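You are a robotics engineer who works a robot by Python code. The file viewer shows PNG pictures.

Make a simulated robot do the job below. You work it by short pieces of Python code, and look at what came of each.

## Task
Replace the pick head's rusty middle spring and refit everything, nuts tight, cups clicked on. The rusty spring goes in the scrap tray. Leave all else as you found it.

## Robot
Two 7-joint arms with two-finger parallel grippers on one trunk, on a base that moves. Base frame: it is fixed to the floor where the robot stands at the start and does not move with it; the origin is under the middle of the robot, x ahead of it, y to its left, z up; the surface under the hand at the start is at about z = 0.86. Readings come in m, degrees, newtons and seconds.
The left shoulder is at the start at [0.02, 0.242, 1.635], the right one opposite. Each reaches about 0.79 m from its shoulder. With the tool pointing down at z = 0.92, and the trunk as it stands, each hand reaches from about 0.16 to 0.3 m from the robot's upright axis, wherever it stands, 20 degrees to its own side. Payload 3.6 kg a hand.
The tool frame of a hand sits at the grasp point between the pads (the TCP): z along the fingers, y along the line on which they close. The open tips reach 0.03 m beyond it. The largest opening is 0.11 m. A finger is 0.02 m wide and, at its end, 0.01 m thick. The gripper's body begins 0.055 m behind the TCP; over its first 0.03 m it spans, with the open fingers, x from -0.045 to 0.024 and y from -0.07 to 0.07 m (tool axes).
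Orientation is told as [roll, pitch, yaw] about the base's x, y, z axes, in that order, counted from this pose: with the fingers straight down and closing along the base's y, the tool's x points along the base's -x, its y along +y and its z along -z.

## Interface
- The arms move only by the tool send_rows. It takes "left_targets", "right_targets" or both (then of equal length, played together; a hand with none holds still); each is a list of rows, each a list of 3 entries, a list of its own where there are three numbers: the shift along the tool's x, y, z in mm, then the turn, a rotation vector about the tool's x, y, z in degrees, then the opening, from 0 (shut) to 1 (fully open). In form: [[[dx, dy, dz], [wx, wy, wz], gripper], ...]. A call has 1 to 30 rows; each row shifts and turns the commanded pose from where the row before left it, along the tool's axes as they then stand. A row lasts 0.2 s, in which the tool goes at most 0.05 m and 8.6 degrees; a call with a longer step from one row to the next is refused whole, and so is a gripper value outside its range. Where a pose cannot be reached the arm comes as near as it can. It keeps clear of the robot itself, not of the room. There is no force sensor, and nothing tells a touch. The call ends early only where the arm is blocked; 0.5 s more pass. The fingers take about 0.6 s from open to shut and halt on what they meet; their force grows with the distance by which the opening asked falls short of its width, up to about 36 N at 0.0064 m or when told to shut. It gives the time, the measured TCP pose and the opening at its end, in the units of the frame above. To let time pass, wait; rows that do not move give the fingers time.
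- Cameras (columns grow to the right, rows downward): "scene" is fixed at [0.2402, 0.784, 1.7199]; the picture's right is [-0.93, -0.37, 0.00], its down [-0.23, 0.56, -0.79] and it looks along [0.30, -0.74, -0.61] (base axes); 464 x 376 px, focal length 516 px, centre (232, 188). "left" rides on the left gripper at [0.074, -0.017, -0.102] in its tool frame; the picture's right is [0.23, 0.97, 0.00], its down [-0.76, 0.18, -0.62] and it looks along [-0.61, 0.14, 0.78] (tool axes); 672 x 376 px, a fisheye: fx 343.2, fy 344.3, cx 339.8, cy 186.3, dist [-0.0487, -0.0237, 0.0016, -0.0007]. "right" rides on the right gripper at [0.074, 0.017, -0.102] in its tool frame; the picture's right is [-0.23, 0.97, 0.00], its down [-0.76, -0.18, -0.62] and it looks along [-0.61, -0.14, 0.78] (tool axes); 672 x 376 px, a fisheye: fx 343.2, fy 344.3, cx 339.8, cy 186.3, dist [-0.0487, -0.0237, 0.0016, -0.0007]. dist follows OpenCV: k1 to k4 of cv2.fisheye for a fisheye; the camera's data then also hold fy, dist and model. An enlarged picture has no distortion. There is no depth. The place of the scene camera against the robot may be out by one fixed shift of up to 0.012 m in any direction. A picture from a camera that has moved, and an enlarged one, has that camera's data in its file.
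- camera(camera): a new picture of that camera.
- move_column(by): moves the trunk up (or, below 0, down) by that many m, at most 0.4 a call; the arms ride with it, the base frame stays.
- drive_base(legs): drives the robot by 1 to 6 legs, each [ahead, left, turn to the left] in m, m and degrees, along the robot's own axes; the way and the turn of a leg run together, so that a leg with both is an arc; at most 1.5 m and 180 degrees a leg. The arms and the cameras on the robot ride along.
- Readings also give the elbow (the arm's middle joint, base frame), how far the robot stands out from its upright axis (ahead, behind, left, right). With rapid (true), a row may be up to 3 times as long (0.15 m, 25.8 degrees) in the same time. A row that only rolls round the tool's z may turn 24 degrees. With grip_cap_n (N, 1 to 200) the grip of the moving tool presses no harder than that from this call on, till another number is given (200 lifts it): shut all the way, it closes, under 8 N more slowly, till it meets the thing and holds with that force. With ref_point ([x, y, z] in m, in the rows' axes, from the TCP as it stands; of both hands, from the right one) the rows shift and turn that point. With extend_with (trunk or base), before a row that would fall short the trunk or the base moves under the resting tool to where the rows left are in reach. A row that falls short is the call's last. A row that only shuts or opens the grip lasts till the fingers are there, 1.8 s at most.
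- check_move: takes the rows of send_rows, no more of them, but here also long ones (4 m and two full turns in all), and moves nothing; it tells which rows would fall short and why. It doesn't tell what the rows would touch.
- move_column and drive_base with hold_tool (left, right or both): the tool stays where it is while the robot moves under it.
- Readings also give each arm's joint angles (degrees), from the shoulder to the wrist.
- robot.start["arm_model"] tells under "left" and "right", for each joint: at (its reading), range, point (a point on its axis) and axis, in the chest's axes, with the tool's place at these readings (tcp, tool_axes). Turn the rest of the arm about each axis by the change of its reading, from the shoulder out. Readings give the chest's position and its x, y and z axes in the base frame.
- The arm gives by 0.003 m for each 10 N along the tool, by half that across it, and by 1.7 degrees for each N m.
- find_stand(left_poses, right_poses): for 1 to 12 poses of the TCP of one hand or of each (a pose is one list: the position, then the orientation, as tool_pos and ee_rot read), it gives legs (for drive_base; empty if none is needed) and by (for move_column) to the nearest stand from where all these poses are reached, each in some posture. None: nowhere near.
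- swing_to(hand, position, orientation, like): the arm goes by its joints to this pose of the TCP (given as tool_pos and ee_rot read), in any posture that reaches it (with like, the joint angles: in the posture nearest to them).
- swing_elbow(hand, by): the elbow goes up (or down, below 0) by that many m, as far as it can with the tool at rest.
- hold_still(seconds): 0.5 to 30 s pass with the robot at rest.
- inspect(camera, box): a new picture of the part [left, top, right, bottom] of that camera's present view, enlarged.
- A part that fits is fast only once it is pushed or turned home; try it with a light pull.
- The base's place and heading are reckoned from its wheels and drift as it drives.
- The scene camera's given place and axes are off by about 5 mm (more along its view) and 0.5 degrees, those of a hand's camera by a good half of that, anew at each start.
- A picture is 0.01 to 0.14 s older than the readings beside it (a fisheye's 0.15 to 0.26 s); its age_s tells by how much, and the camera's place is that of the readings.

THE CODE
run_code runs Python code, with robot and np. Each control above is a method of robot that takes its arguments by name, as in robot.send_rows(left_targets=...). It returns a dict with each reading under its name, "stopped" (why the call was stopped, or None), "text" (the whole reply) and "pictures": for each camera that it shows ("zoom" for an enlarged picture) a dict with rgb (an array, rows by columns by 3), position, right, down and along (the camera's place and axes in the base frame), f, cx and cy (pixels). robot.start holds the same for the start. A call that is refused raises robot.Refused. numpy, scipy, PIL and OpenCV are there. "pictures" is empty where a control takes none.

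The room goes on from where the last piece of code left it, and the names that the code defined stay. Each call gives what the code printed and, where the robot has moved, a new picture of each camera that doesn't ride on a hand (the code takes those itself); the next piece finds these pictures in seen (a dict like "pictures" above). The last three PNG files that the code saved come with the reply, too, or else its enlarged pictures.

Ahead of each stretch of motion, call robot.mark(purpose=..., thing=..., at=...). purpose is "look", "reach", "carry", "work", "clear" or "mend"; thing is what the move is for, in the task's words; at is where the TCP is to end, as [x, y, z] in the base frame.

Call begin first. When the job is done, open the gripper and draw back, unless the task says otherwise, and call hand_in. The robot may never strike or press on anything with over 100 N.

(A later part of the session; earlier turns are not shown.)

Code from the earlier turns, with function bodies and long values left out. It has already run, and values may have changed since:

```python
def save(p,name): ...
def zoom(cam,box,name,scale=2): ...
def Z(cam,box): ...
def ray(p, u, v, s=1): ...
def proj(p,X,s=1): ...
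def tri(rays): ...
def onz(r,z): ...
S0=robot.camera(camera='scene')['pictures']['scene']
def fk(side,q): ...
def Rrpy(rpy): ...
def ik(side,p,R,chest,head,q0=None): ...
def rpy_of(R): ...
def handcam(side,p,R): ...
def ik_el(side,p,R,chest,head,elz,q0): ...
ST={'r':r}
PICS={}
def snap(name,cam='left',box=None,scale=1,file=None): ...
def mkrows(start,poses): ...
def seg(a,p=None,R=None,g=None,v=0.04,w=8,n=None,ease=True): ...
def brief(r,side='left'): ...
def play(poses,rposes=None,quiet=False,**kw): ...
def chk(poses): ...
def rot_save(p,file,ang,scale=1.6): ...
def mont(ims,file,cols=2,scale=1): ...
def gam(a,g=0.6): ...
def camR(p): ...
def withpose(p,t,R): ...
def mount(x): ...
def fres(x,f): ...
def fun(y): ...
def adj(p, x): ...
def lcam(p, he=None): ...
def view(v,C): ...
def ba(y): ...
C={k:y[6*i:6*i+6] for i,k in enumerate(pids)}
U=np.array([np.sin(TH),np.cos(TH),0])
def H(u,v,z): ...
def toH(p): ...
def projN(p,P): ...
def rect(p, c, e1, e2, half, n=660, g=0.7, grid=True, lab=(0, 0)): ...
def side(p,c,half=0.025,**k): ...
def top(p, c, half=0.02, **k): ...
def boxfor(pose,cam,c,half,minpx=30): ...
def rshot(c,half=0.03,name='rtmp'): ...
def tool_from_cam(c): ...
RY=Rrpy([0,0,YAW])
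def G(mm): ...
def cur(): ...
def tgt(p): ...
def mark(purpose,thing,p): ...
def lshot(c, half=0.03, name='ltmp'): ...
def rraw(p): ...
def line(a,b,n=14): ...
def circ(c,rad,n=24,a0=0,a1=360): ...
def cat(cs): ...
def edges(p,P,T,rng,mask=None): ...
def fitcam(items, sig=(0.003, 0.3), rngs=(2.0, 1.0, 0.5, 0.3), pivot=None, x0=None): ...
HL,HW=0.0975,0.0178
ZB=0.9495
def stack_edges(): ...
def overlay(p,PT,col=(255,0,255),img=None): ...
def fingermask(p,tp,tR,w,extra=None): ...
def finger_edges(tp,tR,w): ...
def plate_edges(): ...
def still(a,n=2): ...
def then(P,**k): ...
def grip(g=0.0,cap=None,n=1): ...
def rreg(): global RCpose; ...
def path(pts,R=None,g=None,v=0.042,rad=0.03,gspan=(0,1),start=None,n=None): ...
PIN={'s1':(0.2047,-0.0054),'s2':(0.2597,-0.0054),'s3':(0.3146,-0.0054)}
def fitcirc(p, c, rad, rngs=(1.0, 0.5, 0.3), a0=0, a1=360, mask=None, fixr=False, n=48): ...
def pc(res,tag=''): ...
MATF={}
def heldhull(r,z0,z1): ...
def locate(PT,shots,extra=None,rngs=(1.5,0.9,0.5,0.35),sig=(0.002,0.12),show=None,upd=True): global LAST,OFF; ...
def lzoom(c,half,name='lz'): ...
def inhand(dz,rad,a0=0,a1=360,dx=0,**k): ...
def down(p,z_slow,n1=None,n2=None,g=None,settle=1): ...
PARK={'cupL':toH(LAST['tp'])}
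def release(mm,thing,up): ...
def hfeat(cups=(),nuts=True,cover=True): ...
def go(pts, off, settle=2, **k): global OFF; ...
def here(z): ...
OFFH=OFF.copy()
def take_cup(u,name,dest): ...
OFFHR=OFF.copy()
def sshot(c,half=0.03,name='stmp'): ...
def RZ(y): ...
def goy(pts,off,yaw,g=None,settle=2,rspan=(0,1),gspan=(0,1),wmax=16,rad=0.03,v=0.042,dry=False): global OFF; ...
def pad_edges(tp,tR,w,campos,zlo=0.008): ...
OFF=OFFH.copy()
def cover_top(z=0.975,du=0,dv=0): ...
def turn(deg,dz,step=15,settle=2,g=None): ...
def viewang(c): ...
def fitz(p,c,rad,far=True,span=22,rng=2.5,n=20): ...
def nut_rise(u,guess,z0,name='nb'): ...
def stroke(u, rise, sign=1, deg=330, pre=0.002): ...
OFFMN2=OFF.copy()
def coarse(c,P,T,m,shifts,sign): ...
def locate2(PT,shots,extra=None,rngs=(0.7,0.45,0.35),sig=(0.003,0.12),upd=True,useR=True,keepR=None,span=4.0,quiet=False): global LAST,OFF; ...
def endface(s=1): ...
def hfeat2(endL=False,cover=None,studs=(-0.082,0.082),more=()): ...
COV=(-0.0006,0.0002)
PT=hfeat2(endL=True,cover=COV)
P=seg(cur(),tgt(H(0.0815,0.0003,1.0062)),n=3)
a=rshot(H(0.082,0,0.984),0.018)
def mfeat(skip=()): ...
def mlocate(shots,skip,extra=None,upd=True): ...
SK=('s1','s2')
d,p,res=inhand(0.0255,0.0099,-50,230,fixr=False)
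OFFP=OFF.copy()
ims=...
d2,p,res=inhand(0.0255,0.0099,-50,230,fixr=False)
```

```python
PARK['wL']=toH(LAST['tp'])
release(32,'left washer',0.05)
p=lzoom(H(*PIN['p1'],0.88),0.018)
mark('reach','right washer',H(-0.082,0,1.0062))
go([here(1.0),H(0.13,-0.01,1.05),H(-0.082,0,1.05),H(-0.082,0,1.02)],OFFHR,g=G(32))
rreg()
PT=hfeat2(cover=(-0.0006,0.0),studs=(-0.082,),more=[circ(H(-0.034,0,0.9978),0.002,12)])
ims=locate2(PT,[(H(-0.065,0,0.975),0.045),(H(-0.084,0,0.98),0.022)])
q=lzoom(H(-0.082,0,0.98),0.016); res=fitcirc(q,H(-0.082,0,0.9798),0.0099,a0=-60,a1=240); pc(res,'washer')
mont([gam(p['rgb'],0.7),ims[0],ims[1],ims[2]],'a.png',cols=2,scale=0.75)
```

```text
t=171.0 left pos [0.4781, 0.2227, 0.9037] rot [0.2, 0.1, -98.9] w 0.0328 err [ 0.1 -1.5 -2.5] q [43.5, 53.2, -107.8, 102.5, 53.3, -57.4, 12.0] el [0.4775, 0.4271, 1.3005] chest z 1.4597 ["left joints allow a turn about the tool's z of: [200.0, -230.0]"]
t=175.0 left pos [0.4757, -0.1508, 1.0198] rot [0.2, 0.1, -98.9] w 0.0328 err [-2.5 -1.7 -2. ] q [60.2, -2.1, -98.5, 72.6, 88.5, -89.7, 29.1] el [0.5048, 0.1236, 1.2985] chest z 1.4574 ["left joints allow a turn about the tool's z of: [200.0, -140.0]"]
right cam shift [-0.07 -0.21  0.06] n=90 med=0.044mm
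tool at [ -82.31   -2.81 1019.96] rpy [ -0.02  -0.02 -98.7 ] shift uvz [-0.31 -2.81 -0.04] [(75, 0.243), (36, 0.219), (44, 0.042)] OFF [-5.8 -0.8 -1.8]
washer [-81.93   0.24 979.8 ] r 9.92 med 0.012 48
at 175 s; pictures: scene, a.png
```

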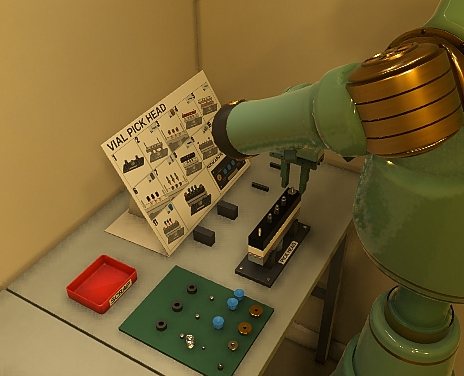

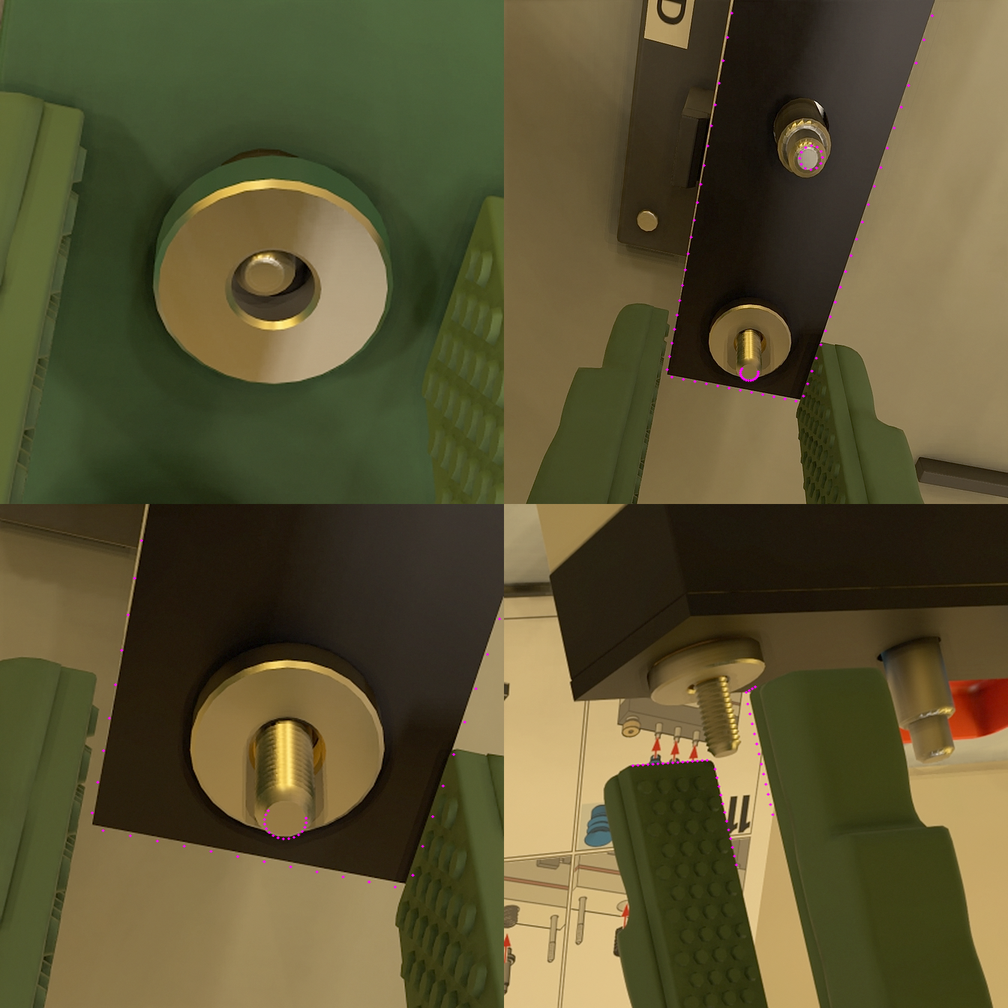

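```python
OFFWR=OFF.copy()
P=seg(cur(),tgt(H(-0.082,0.0002,1.0066)),n=3); play(P+still(P[-1],1))
r=grip(0.0,cap=25); assert 0.017<r['left_gripper_width']<0.021
ims=locate2(PT,[(H(-0.065,0,0.975),0.045),(H(-0.084,0,0.98),0.022)],upd=False,span=2)
DW=LAST['tp'][2]-0.9753; print(DW)
mark('carry','right washer to its post',H(*PIN['p2'],0.906))
play(seg(cur(),cur()[0]+[0.0,0,0.021],n=3,ease=False),quiet=True)
go([here(1.05),H(0.16,-0.03,1.05),H(*PIN['p2'],0.99),H(*PIN['p2'],0.922)],OFFP+[0.0005,0,0],rad=0.02)
ims=mlocate([(H(0.33,-0.02,0.875),0.035),(H(0.30,0.07,0.875),0.045)],SK+('post1',),heldhull(0.0102,0.024,0.031))
d,p,res=inhand(DW-0.0045,0.0099,-50,230,fixr=False)
mont([ims[0],ims[1],overlay(p,circ(res[0],res[1],40))],'a.png',cols=3,scale=0.75)
```

```text
t=176.0 left pos [0.4778, -0.152, 1.0066] rot [0.2, 0.1, -98.9] w 0.0328 err [-3.5 -2.8 -1.8] q [58.8, -2.9, -98.5, 69.5, 87.1, -87.9, 26.5] el [0.4982, 0.1221, 1.2902] chest z 1.4574 ["left joints allow a turn about the tool's z of: [190.0, -140.0]"]
t=176.8 left pos [0.4779, -0.1515, 1.0068] rot [0.1, 0.1, -98.9] w 0.0185 err [-3.4 -2.3 -1.6] q [58.9, -2.8, -98.5, 69.7, 87.1, -88.0, 26.6] el [0.5013, 0.1237, 1.2942] chest z 1.4574 ["left joints allow a turn about the tool's z of: [190.0, -140.0]"]
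tool at [ -81.64    0.51 1007.66] rpy [  0.03   0.01 -98.66] shift uvz [0.36 0.31 1.06] [(62, 0.075), (26, 0.066), (38, 0.131)] OFF [-5.4 -0.5 -0.8]
0.032361098929557186
t=182.3 left pos [0.4855, 0.27, 0.9201] rot [0.1, 0.1, -98.9] w 0.0188 err [ 1.  -1.1 -3.4] q [45.1, 61.6, -109.1, 105.8, 53.6, -53.2, 5.9] el [0.4703, 0.4624, 1.3295] chest z 1.4579 ["left joints allow a turn about the tool's z of: [200.0, -180.0]"]
tool at [334.41 -56.92 922.51] rpy [ -0.01   0.04 -98.5 ] shift uvz [-0.29 -1.52  0.51] [(12, 0.166), (61, 0.106)] OFF [-4.  -0.8 -1. ]
in hand: du,dv -0.68 -0.06 r 9.89 med 0.042 44
at 182 s; pictures: scene, a.png
```

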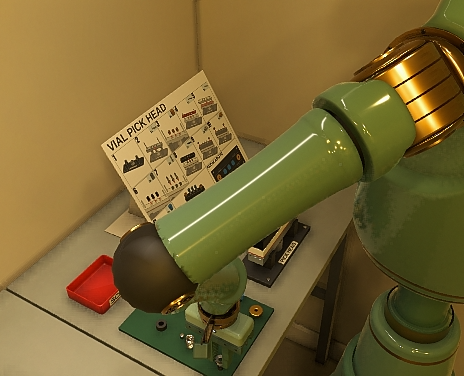

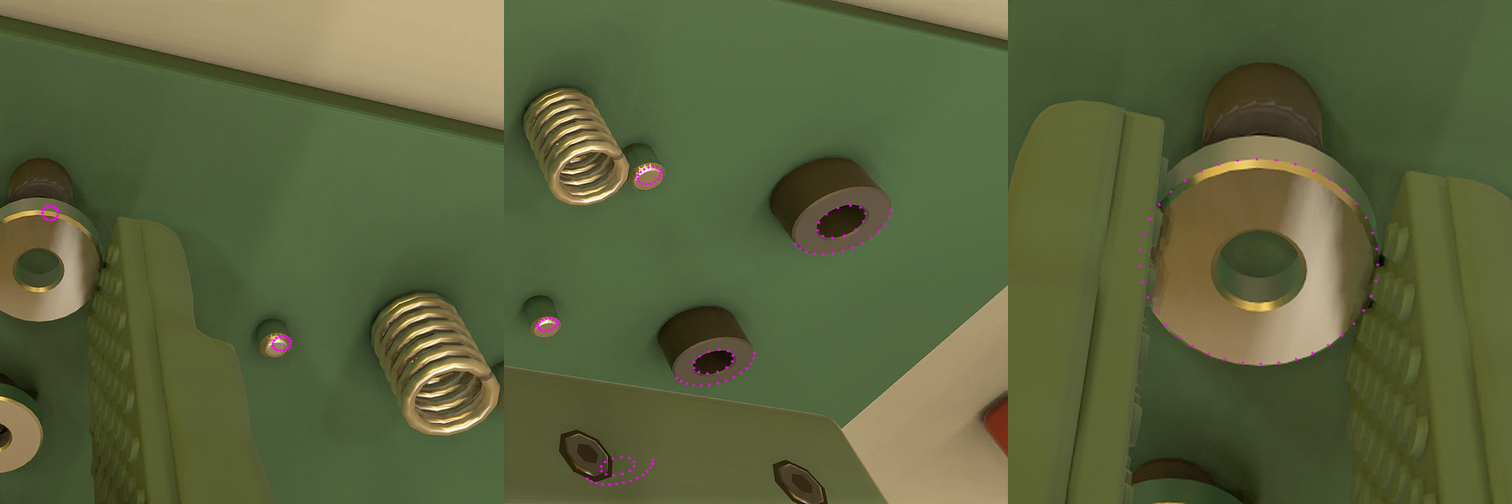

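```python
MATF['post2b']=circ(H(0.3347,-0.0554,0.8672),0.0055,30,20,160); MATF['post1b']=circ(H(0.2877,-0.0554,0.8672),0.0055,30,20,160)
MATF['s3o']=circ(H(0.3146,-0.0054,0.8713),0.0029,30)
ims=locate2(mfeat(SK+('post1','post1b','post2','b2','ring1')),[(H(0.332,-0.055,0.872),0.014),(H(0.3146,-0.0054,0.872),0.012),(H(0.30,0.07,0.875),0.045)],heldhull(0.0101,0.027,0.0325),useR=False,span=3,rngs=(0.6,0.4,0.3))
mont(ims,'a.png',cols=3,scale=0.75)
```

```text
tool at [334.7  -55.34 920.61] rpy [  0.07  -0.   -98.58] shift uvz [ 0.29  1.58 -1.9 ] [(30, 0.022), (21, 0.138), (43, 0.273)] OFF [-2.4 -0.8 -2.9]
at 182 s; pictures: a.png
```

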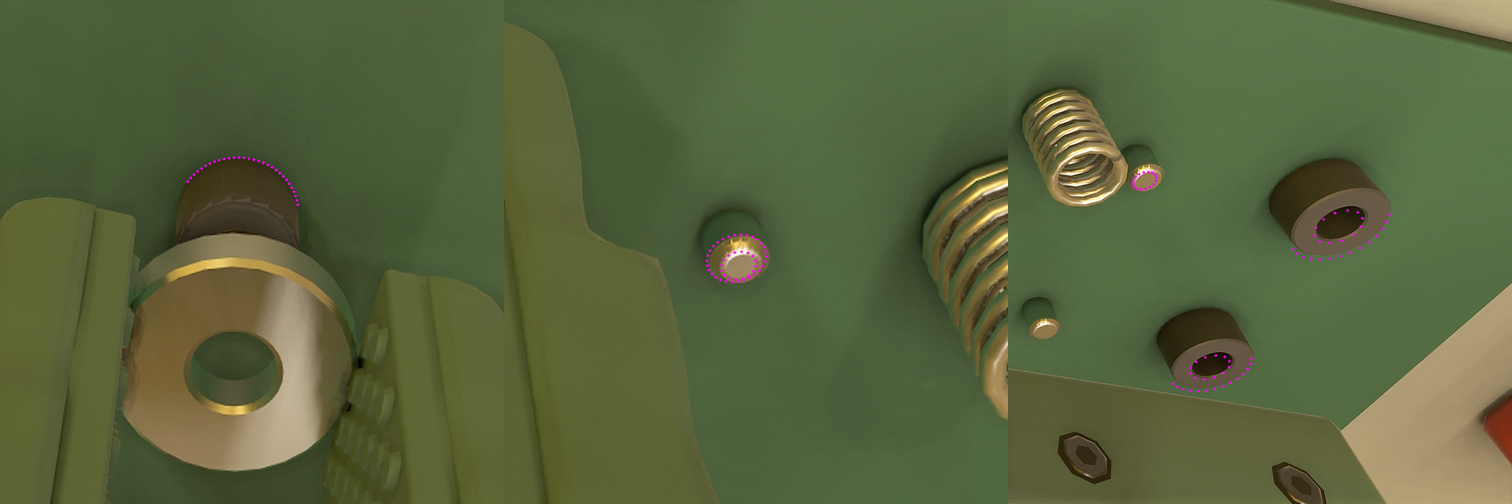

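```python
OFF=OFF-0.0003*U
down(H(*PIN['p2'],0.9078)-d,0.913,n1=2,n2=2,settle=2)
ims=locate2(mfeat(SK+('post1','post1b','post2','post2b','b2','ring1')),[(H(0.3146,-0.0054,0.872),0.012),(H(0.30,0.07,0.875),0.045)],heldhull(0.0101,0.027,0.0325),useR=False,span=3,rngs=(0.6,0.4,0.3),upd=False)
d2,p,res=inhand(DW-0.0045,0.0099,-50,230,fixr=False)
mont([ims[1],gam(p['rgb'],0.7)],'a.png',cols=2,scale=0.75)
```

```text
t=183.5 left pos [0.485, 0.2721, 0.9079] rot [0.2, 0.1, -98.9] w 0.0188 err [ 0.3  0.1 -2.8] q [44.0, 60.1, -109.1, 102.9, 52.8, -51.4, 5.3] el [0.469, 0.4581, 1.3188] chest z 1.4579 ["left joints allow a turn about the tool's z of: [200.0, -180.0]"]
tool at [334.15 -54.07 908.45] rpy [  0.01  -0.   -98.52] shift uvz [-1.24  1.27  0.65] [(14, 0.081), (36, 0.069)] OFF [-1.3 -2.5 -2.2]
in hand: du,dv -0.67 -0.06 r 9.88 med 0.047 45
at 184 s; pictures: scene, a.png
```

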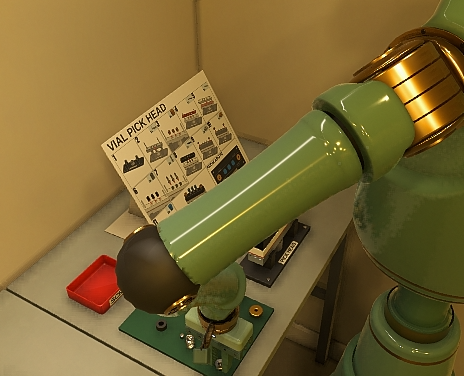

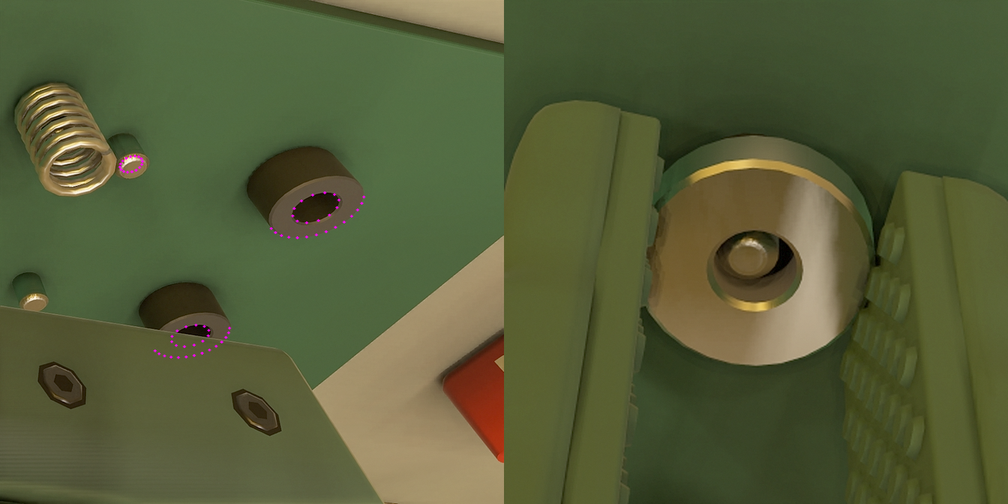

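```python
PARK['wR']=toH(LAST['tp']); OFFP2=OFF.copy()
release(32,'right washer',0.05)
mark('reach','cover',H(0,0,0.985))
go([here(1.0),H(0.13,-0.01,1.05),H(0,0,1.05),H(0,0,1.02)],OFFH+[-0.0005,0,0],g=G(52),gspan=(0.3,0.9))
S5c=adj(PICS['S5'],C['S']); h0c=view('h0z',C)
print('rest2 near-left top',toH(tri([ray(S5c,643,238,2),ray(h0c,574,390)])[0])*1000, 'far-left',toH(tri([ray(S5c,485,183,2),ray(h0c,664,404)])[0])*1000)
for z in (0.8925,):
    print([ (toH(onz(ray(S5c,u,v,2),z))*1000).round(1) for u,v in [(258,421),(424,485),(464,441),(300,377),(485,183),(643,238),(680,199),(523,142)]])
print([ (toH(onz(ray(S5c,u,v,2),0.8625))*1000).round(1) for u,v in [(264,516),(427,582),(487,274),(645,333),(35,672),(635,10)]])
rreg()
SP=[circ(H(u,0,0.9978),0.002,14,150,390) for u in (0.034,0,-0.034)]
PT=hfeat2(cover=(-0.0006,0.0004),more=SP)
ims=locate2(PT,[(H(0.02,0,0.98),0.045),(H(0.0,0,0.99),0.022)])
mont(ims,'a.png',cols=3,scale=0.75)
```

```text
t=184.1 left pos [0.4851, 0.2721, 0.9075] rot [0.1, 0.1, -98.9] w 0.0317 err [ 0.4  0.1 -3.2] q [43.9, 60.1, -109.1, 102.8, 52.8, -51.3, 5.2] el [0.469, 0.4581, 1.3188] chest z 1.4579 ["left joints allow a turn about the tool's z of: [200.0, -180.0]"]
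t=187.9 left pos [0.4887, -0.0702, 1.0185] rot [0.0, -0.1, -98.8] w 0.0516 err [-2.5 -2.9 -2.4] q [60.9, 13.2, -100.4, 90.3, 85.9, -88.6, 31.8] el [0.5342, 0.2052, 1.3005] chest z 1.4577 ["left joints allow a turn about the tool's z of: [200.0, -140.0]"]
rest2 near-left top [-50.4057 137.4794 888.6691] far-left [-46.903  185.5141 890.5707]
[array([ 64.5, 183.8, 892.5]), array([ 63.6, 135. , 892.5]), array([ 44.9, 134.9, 892.5]), array([ 45.2, 183.8, 892.5]), array([-44.9, 183.9, 892.5]), array([-46.3, 135.8, 892.5]), array([-65.2, 135.4, 892.5]), array([-65. , 184.2, 892.5])]
[array([ 66.9, 182.2, 862.5]), array([ 66.5, 133.3, 862.5]), array([-43. , 182.8, 862.5]), array([-43.4, 133.6, 862.5]), array([141.7, 200. , 862.5]), array([-165.4,  207.5,  862.5])]
right cam shift [ 0.02  0.15 -0.01] n=90 med=0.060mm
tool at [   0.22   -0.17 1018.6 ] rpy [ -0.03  -0.02 -98.64] shift uvz [ 0.22 -0.17 -1.4 ] [(107, 0.168), (45, 0.185), (44, 0.064)] OFF [-3.9 -1.3 -2.3]
at 188 s; pictures: scene, a.png
```

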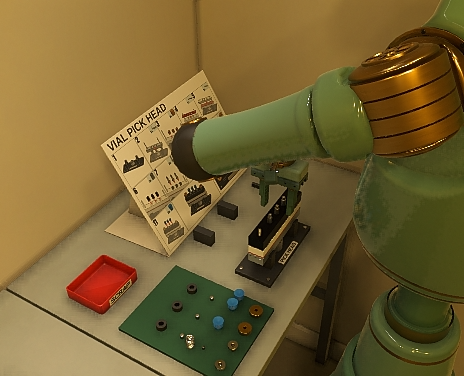

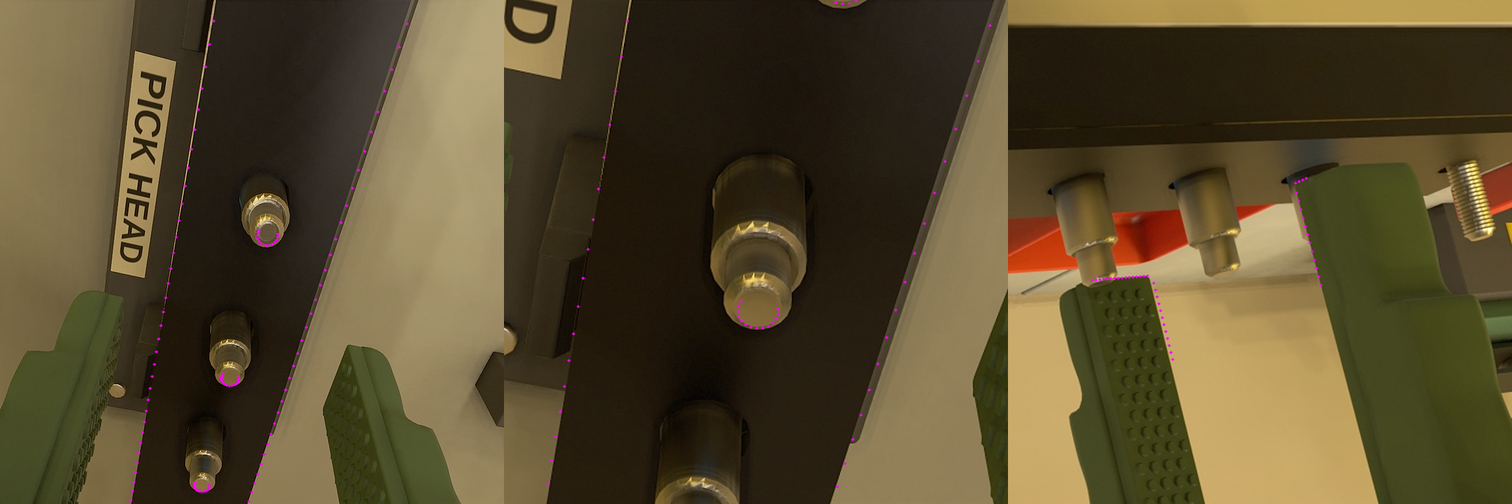

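```python
S0c=adj(S0,C['S'])
def onplane(r,p0,n): o,d=r; return o+d*((p0-o)@n)/(d@n)
print('card top-left',toH(onplane(ray(S0c,100,146),H(0.142,0,0),U))*1000)
for u,v in ((0.0,0.158),(0.025,0.155)):
    print(H(u,v,0.928)); chk([[tgt(H(0,0,1.05)),RY,G(36)],[tgt(H(u,v,1.03)),RY,G(36)],[tgt(H(u,v,0.926)),RY,G(36)]])
    print(ik('left',tgt(H(u,v,0.926)),RY,np.array(ST['r']['chest position']),-20.7,q0=ST['r']['left_joint angles']))
```

```text
card top-left [ 142.     358.083 1114.77 ]
[ 0.6437 -0.0923  0.928 ]
left hand would fall short: row 3 (row 3: the arm is stretched; short by 0.023 m and 0.0 degrees; the last pose is in reach with the trunk moved by -0.1 m; with extend_with the robot looks for a place from which the rows are in reach)
(array([ 55.156 , -12.7137, -97.9002,  11.1184,  99.5717, -65.6267, -31.1802]), np.float64(12.037276922674394), array([0.4607, 0.0803, 1.2845]))
[ 0.6444 -0.0671  0.928 ]
every row is in reach
(array([ 54.1826, -10.5519, -90.8183,  11.5237,  93.8839, -66.8849, -32.8987]), np.float64(0.20425080124550418), array([0.4663, 0.09  , 1.2813]))
at 188 s; pictures: scene
```

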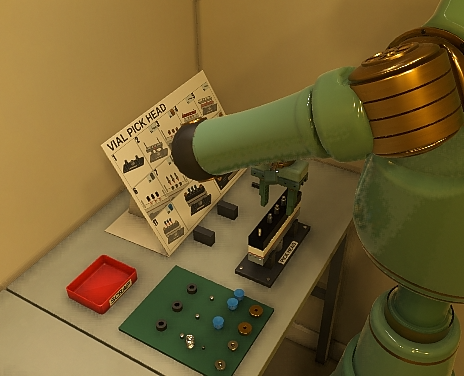

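```python
OFFC=OFF.copy()
P=seg(cur(),tgt(H(-0.0005,0.0003,0.9883)),v=0.015); play(P+still(P[-1],1),quiet=True)
r=grip(0.0,cap=200); assert 0.032<r['left_gripper_width']<0.038
rreg()
ims=locate2(PT,[(H(0.02,0,0.98),0.045),(H(0.0,0,0.99),0.022)],upd=False,span=2,useR=False)
COVGRIP=dict(LAST); COVGRIP['cmd']=cur()[0].copy(); PICS['cov0']=snap('cov0'); 
mark('work','cover (lift off)',H(0,0,1.05))
P=seg(cur(),cur()[0]+[0,0,0.02],n=4,ease=False); play(P+still(P[-1],1))
b=rshot(H(0,0,0.965),0.11)
mont([ims[0],side(b,H(0,0,0.965),0.09,grid=False)],'a.png')
```

```text
t=189.6 left pos [0.4891, -0.0691, 0.9901] rot [-0.1, -0.1, -98.8] w 0.0358 err [-2.4 -1.  -0.5] q [57.6, 11.9, -100.8, 85.2, 82.3, -85.1, 28.2] el [0.5251, 0.198, 1.2836] chest z 1.4577 ["left joints allow a turn about the tool's z of: [200.0, -150.0]"]
right cam shift [ 0.01 -0.13  0.01] n=90 med=0.033mm
tool at [  1.39   0.52 989.27] rpy [  0.02   0.03 -98.64] shift uvz [1.89 0.22 0.97] [(61, 0.102), (30, 0.125)] OFF [-3.4  0.5 -1.4]
t=190.8 left pos [0.4901, -0.0689, 1.0088] rot [0.0, -0.1, -98.8] w 0.0358 err [-1.4 -0.8 -1.8] q [59.7, 12.9, -100.4, 88.8, 84.6, -87.7, 30.8] el [0.5299, 0.2013, 1.2928] chest z 1.4577 ["left joints allow a turn about the tool's z of: [200.0, -140.0]"]
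at 191 s; pictures: scene, a.png
```

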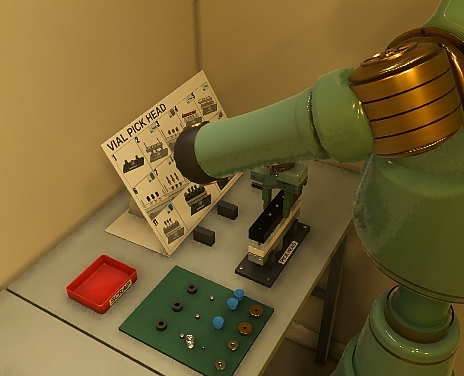

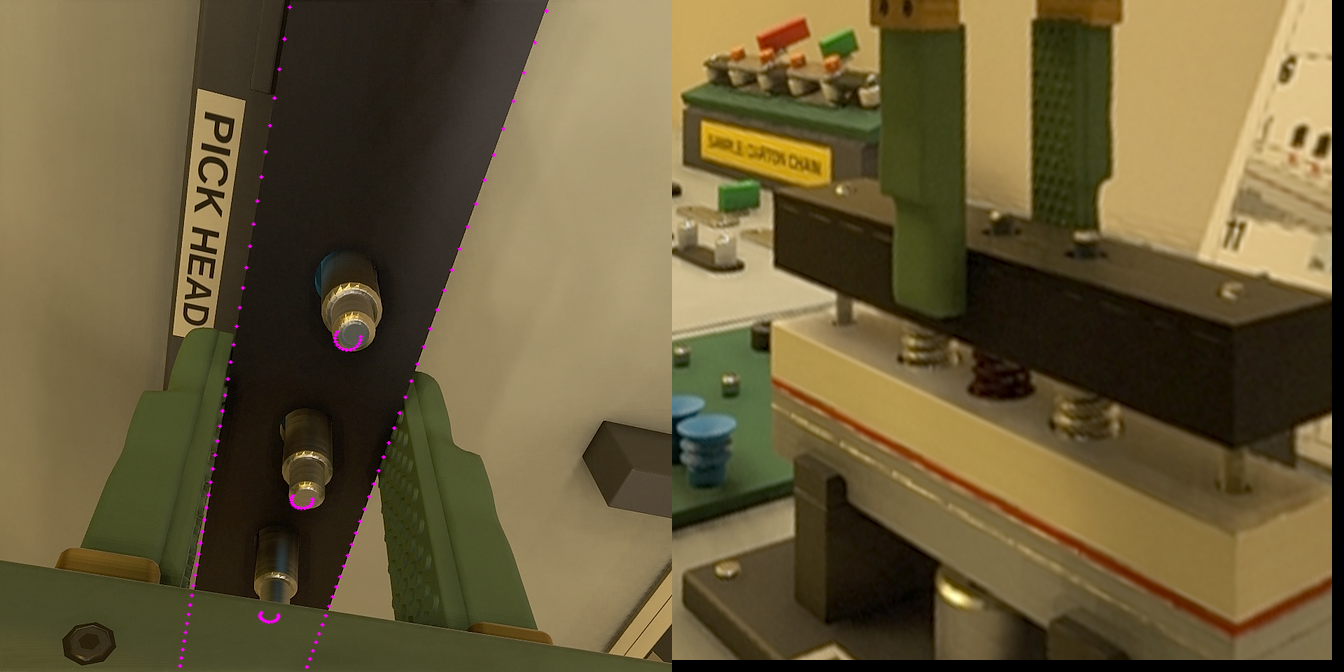

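```python
P=seg(cur(),cur()[0]+[0,0,0.042],n=7,ease=False); play(P+still(P[-1],2))
rreg()
b=rshot(H(0,0,0.985),0.11,'covup'); c=rshot(H(0,0,0.975),0.04,'plung0'); snap('cov1')
mont([side(b,H(0,0,0.985),0.09,grid=False),side(c,H(0,0,0.972),0.035),gam(PICS['cov0']['rgb'],0.7),gam(PICS['cov1']['rgb'],0.7)],'a.png')
```

```text
t=192.6 left pos [0.4898, -0.0703, 1.0505] rot [0.0, -0.1, -98.8] w 0.0358 err [-1.7 -2.2 -2.1] q [64.4, 14.4, -99.5, 95.1, 90.1, -92.3, 35.3] el [0.5439, 0.2025, 1.3187] chest z 1.4577 ["left joints allow a turn about the tool's z of: [200.0, -130.0]"]
right cam shift [-0.02 -0.07  0.06] n=90 med=0.046mm
at 193 s; pictures: scene, a.png
```

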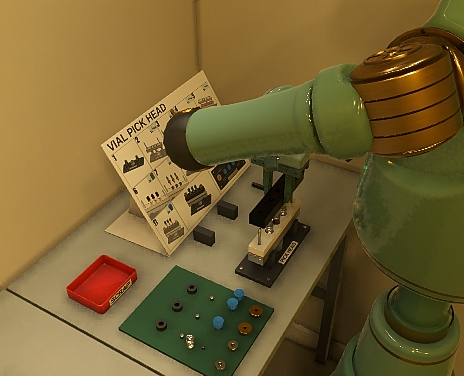

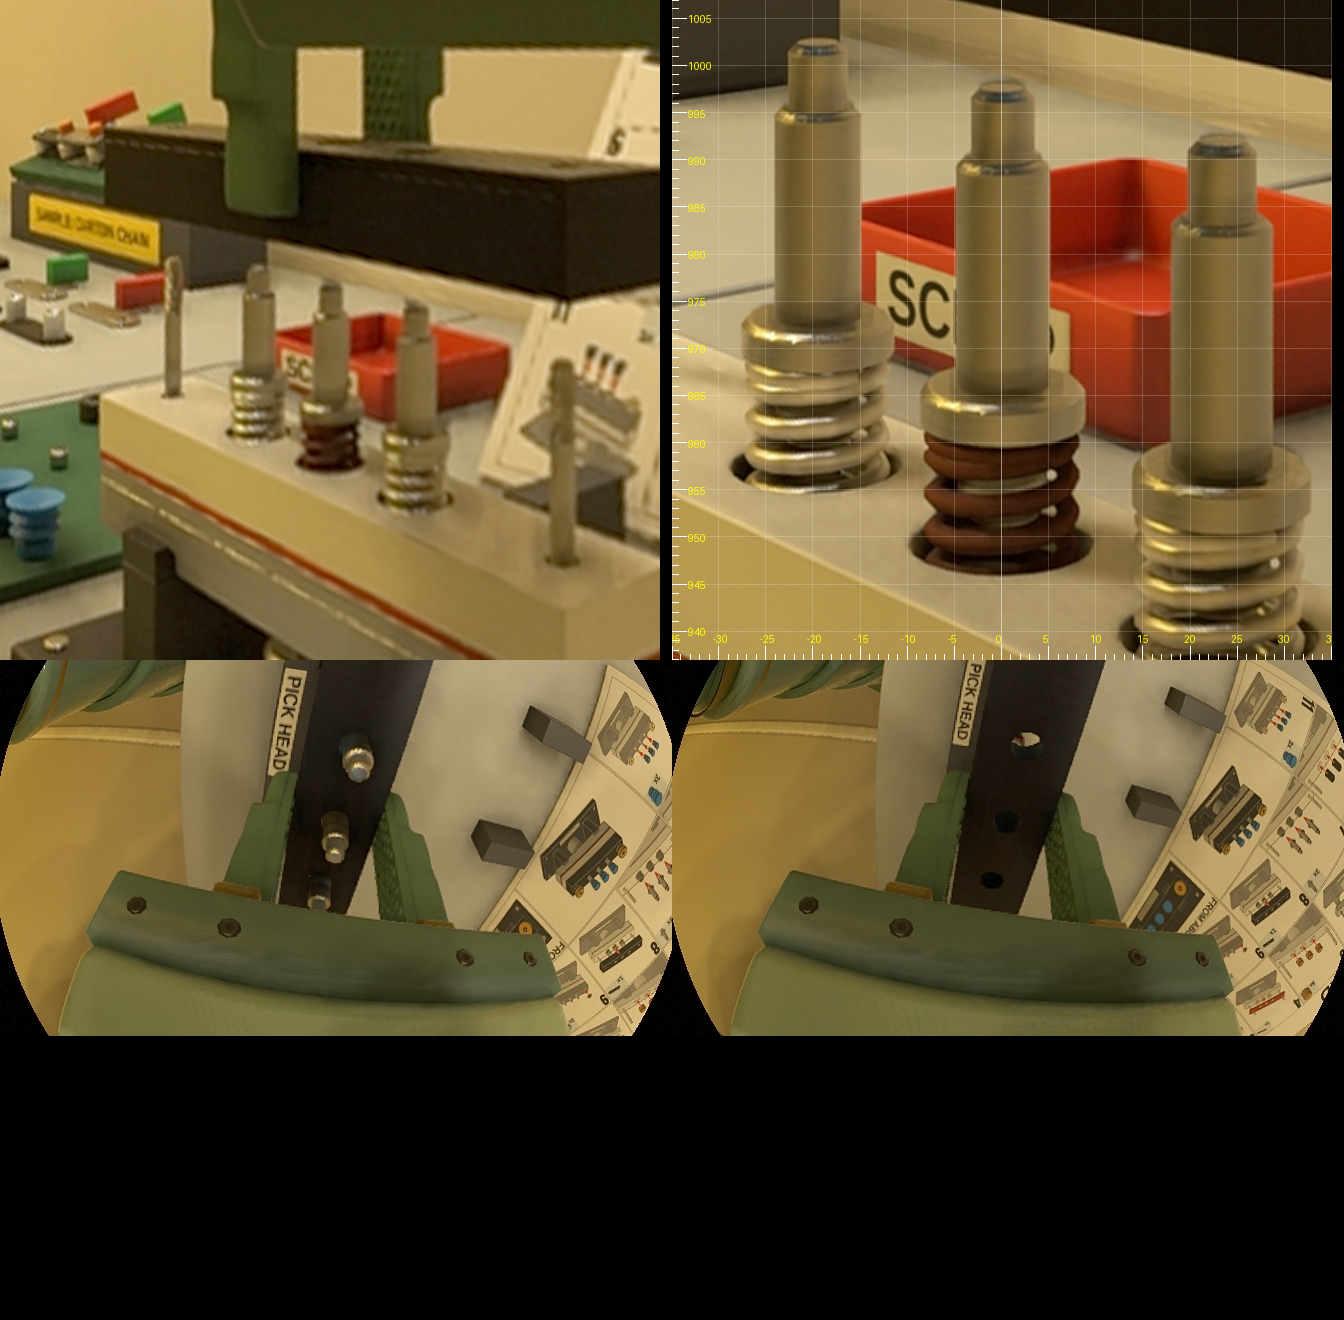

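```python
PIN['cov']=(0.038,0.151)
mark('carry','cover to its rests',H(*PIN['cov'],0.9313))
go([H(0.02,0.08,1.052),H(*PIN['cov'],1.03),H(*PIN['cov'],0.945)],OFFC,v=0.03)
w=lshot(H(0.055,0.16,0.893),0.045,'rest1')
r_=rshot(H(-0.04,0.15,0.9),0.04); 
mont([top(w,H(0.055,0.16,0.8925),0.04),side(r_,H(-0.055,0.15,0.9),0.035),gam(snap('cov2')['rgb'],0.7)],'a.png')
```

```text
t=196.2 left pos [0.6439, -0.0553, 0.9461] rot [-0.1, -0.1, -98.8] w 0.0358 err [-2.4 -3.  -1.2] q [55.7, 3.5, -89.8, 40.1, 88.0, -73.8, -15.5] el [0.5062, 0.1581, 1.2787] chest z 1.4577 ["left joints allow a turn about the tool's z of: [150.0, -180.0]"]
at 196 s; pictures: scene, a.png
```

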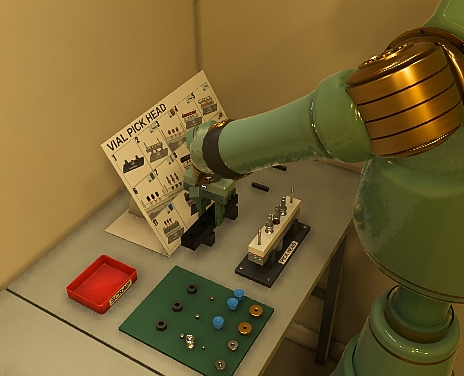

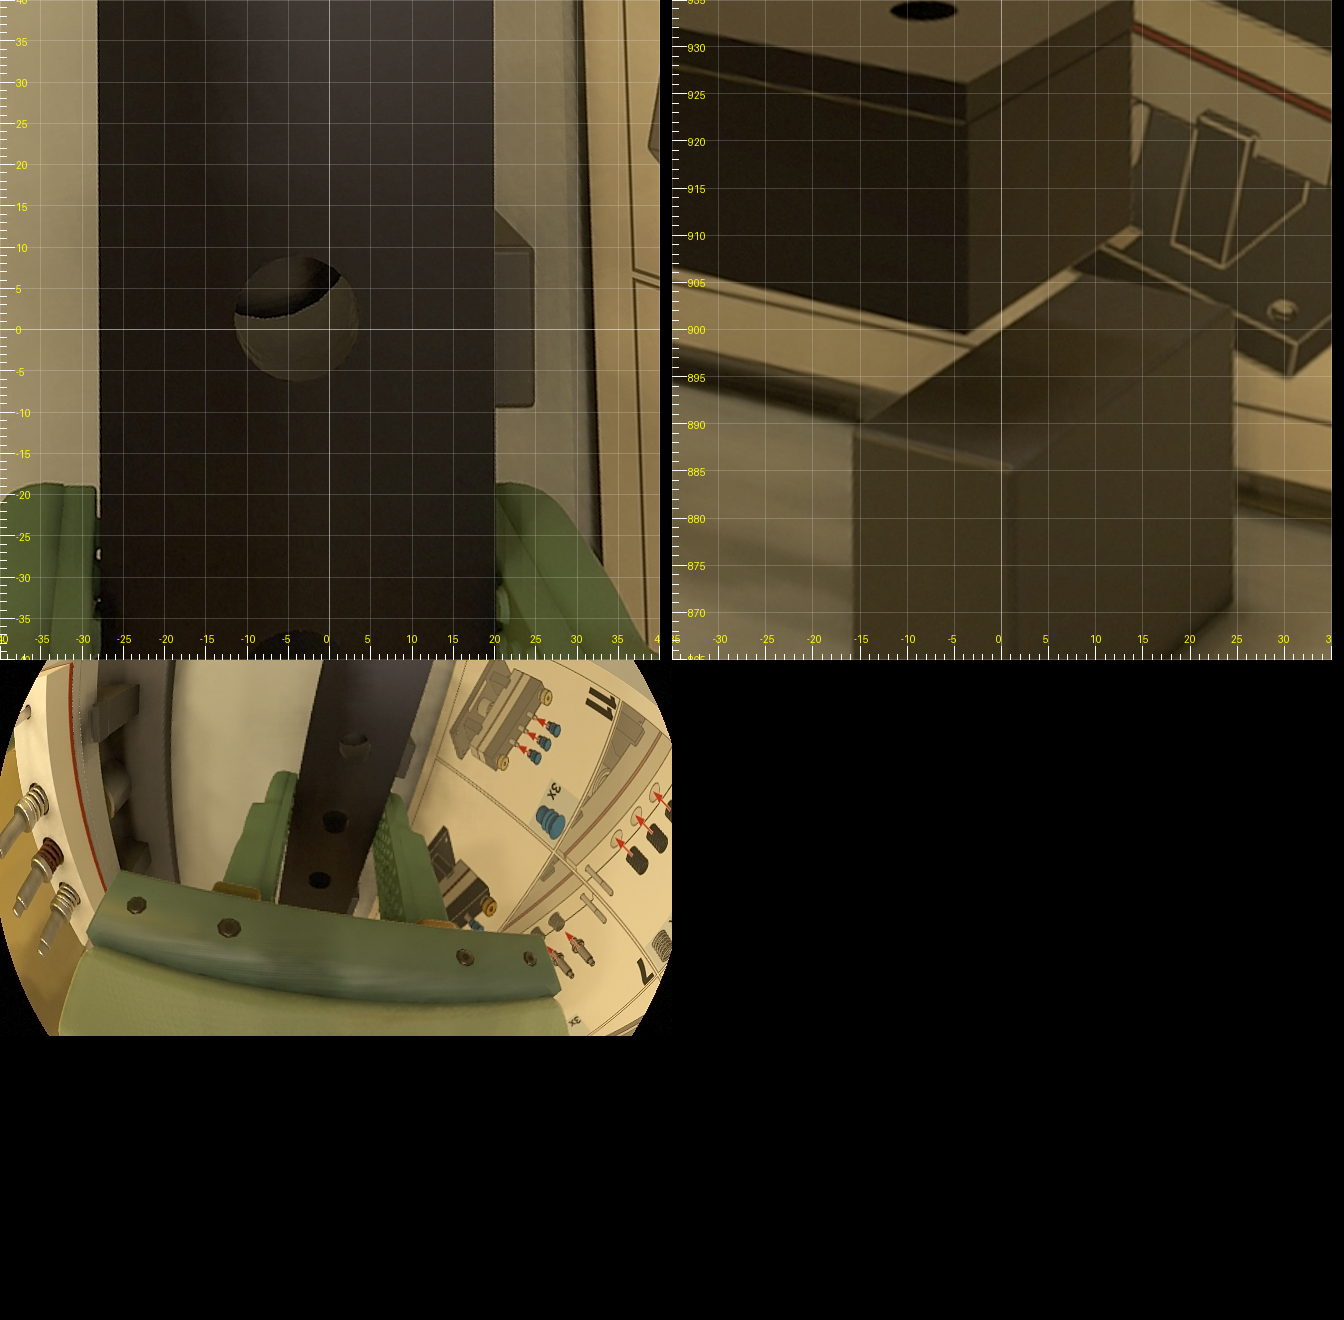

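```python
down(H(*PIN['cov'],0.931),0.935,n1=2,n2=2,settle=2)
r_=rshot(H(-0.05,0.15,0.9),0.03); snap('cov3')
mont([side(r_,H(-0.055,0.15,0.895),0.025),gam(PICS['cov3']['rgb'],0.7)],'a.png')
```

```text
t=197.4 left pos [0.645, -0.056, 0.9328] rot [0.0, -0.1, -98.8] w 0.0358 err [-1.3 -3.7 -0.5] q [54.4, 0.2, -89.1, 32.7, 87.7, -71.2, -20.4] el [0.4958, 0.1431, 1.2739] chest z 1.4577 ["left joints allow a turn about the tool's z of: [150.0, -190.0]"]
at 197 s; pictures: scene, a.png
```

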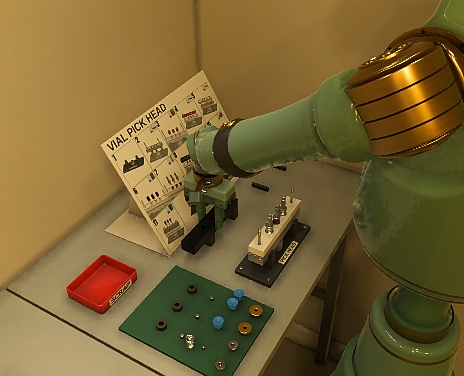

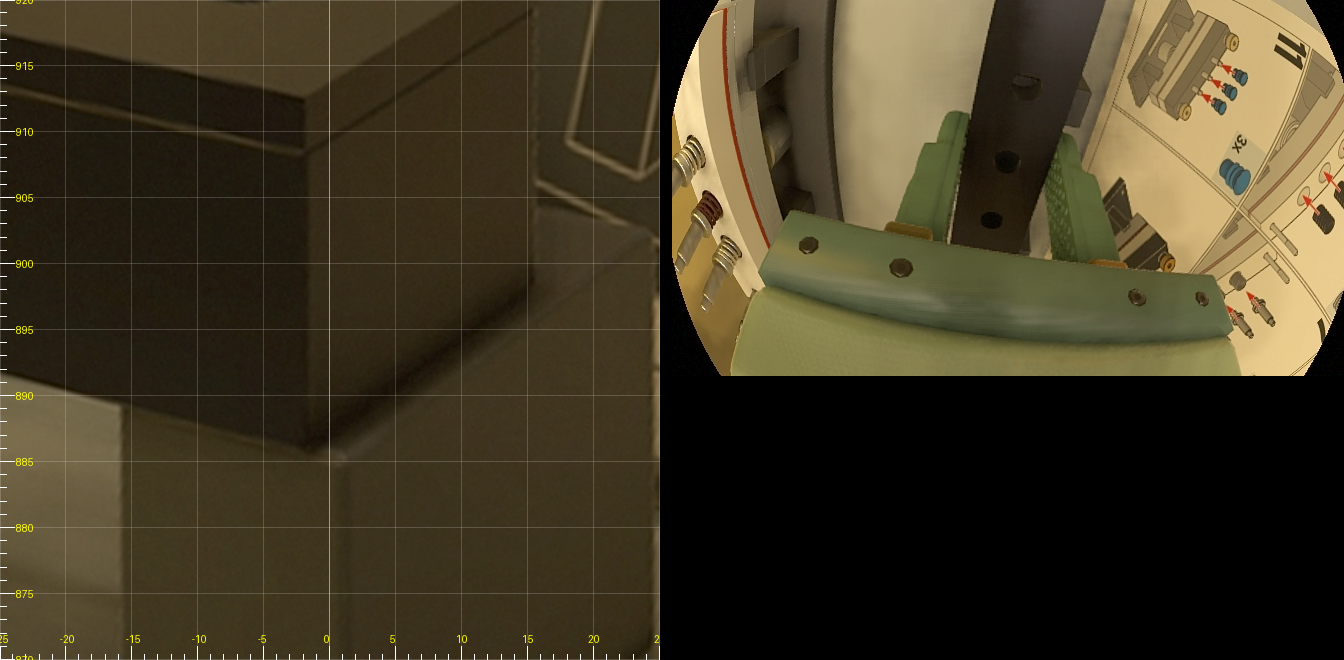

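```python
COVPARK=cur()[0].copy()
release(50,'cover',0.05)
snap('cov4')
mark('reach','middle plunger',H(0,0,1.002))
go([here(1.0),H(0.02,0.09,1.05),H(0,0,1.05),H(0,0,1.022)],OFFC,g=G(26),gspan=(0.3,0.9))
rreg()
def block_top(z=ZB): return cat([line(H(-HL,s*0.018,z),H(HL,s*0.018,z),50) for s in(-1,1)]+[line(H(s*HL,-HW,z),H(s*HL,HW,z),12) for s in (-1,1)])
def pockets(us): return [circ(H(u,0,ZB),0.00985,20,-20,200) for u in us]
PT=cat([block_top()]+pockets((0.034,0,-0.034))+[circ(H(0.082,0,0.9936),0.002,16)])
ims=locate2(PT,[(H(0.025,0,0.965),0.045),(H(0.0,0,0.975),0.026)])
p=lzoom(H(0,0,0.985),0.022)
mont(ims+[top(p,H(0,0,0.9978),0.016)],'a.png',cols=2,scale=0.8)
```

```text
t=198.4 left pos [0.6446, -0.0559, 0.9317] rot [0.0, -0.1, -98.8] w 0.0497 err [-1.7 -3.6 -1.6] q [54.3, 0.2, -89.1, 32.6, 87.6, -71.1, -20.5] el [0.4963, 0.1396, 1.2772] chest z 1.4577 ["left joints allow a turn about the tool's z of: [150.0, -190.0]"]
t=200.9 left pos [0.4892, -0.0703, 1.0224] rot [0.3, 0.1, -99.1] w 0.0255 err [-2.1 -2.7 -1.9] q [60.4, 13.4, -99.3, 90.8, 85.8, -90.2, 32.2] el [0.5333, 0.2017, 1.2993] chest z 1.4569 ["left joints allow a turn about the tool's z of: [200.0, -140.0]"]
right cam shift [-0.07  0.09  0.02] n=90 med=0.028mm
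tool at [  -0.35    0.33 1021.34] rpy [ -0.11   0.08 -98.7 ] shift uvz [-0.35  0.33 -0.66] [(106, 0.207), (59, 0.186), (34, 0.024)] OFF [-3.6 -1.7 -3. ]
at 201 s; pictures: scene, a.png
```

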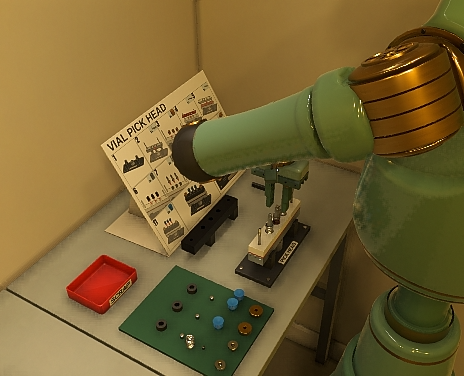

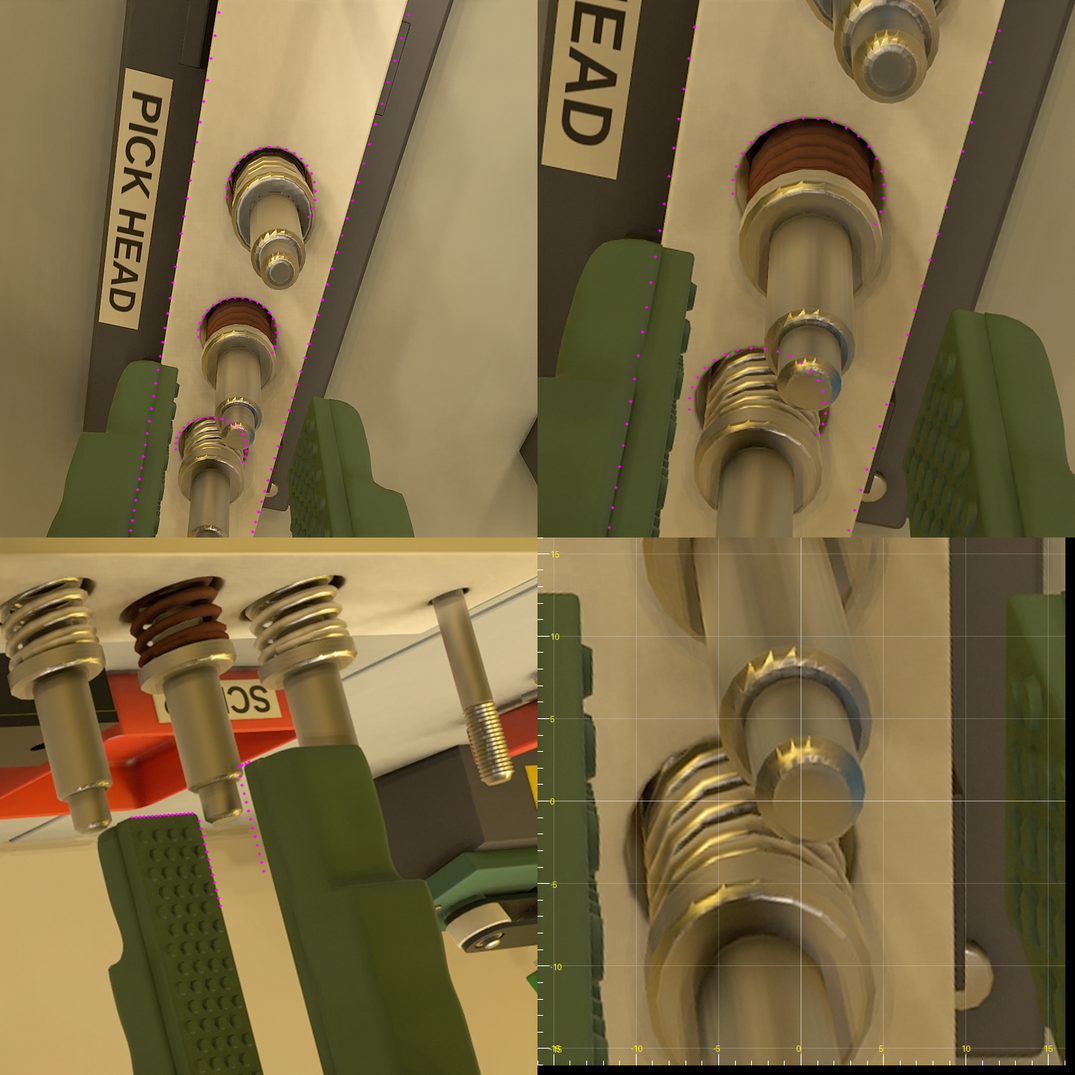

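```python
def block_top(z=ZB): return cat([line(H(-HL,s*0.0177,z),H(HL,s*0.0177,z),50) for s in(-1,1)]+[line(H(s*HL,-HW,z),H(s*HL,HW,z),12) for s in (-1,1)])
def pockets(us): return [circ(H(u,0,ZB),0.0097,20,10,170) for u in us]
PTB=cat([block_top()]+pockets((0.034,0))+[circ(H(0.082,0,0.9936),0.002,16)])
OFFPL=OFF.copy()
P=seg(cur(),tgt(H(0,0.0003,1.002)),n=3); play(P+still(P[-1],1),quiet=True)
r=grip(0.0,cap=20); assert 0.007<r['left_gripper_width']<0.012
ims=locate2(PTB,[(H(0.025,0,0.965),0.045),(H(0.0,0,0.975),0.026)],upd=False,span=2,useR=False)
PLZ=LAST['tp'][2]
mark('work','middle plunger (lift out)',H(0,0,1.03))
P=seg(cur(),cur()[0]+[0,0,0.024],n=4,ease=False); play(P+still(P[-1],2))
c=rshot(H(0,0,0.98),0.035)
ims=locate2(PTB,[(H(0.025,0,0.965),0.045),(H(0.0,0,0.975),0.026)],upd=False,span=2,extra=heldhull(0.009,0.004,0.05),useR=True)
mont([ims[1],side(c,H(0,0,0.975),0.03)],'a.png')
```

```text
t=203.2 left pos [0.4888, -0.0695, 1.0036] rot [0.2, 0.1, -99.1] w 0.0086 err [-2.5 -2.3 -1.4] q [58.4, 12.6, -99.6, 87.6, 83.6, -88.0, 29.8] el [0.5275, 0.1999, 1.2882] chest z 1.4569 ["left joints allow a turn about the tool's z of: [200.0, -140.0]"]
tool at [  -0.18    0.84 1003.28] rpy [  0.01   0.   -98.61] shift uvz [-0.18  0.54  1.28] [(79, 0.154), (36, 0.121)] OFF [-3.1 -2.  -1.7]
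t=204.5 left pos [0.4903, -0.0689, 1.029] rot [0.3, 0.1, -99.1] w 0.0086 err [-1.  -1.7  0. ] q [61.0, 13.7, -99.1, 91.6, 86.6, -90.8, 32.7] el [0.5348, 0.2053, 1.3028] chest z 1.4569 ["left joints allow a turn about the tool's z of: [200.0, -140.0]"]
tool at [   0.23    0.95 1026.75] rpy [  0.09  -0.07 -98.66] shift uvz [0.23 0.65 0.75] [(87, 0.17), (43, 0.092), (26, 0.069)] OFF [-3.  -1.6 -2.2]
at 205 s; pictures: scene, a.png
```

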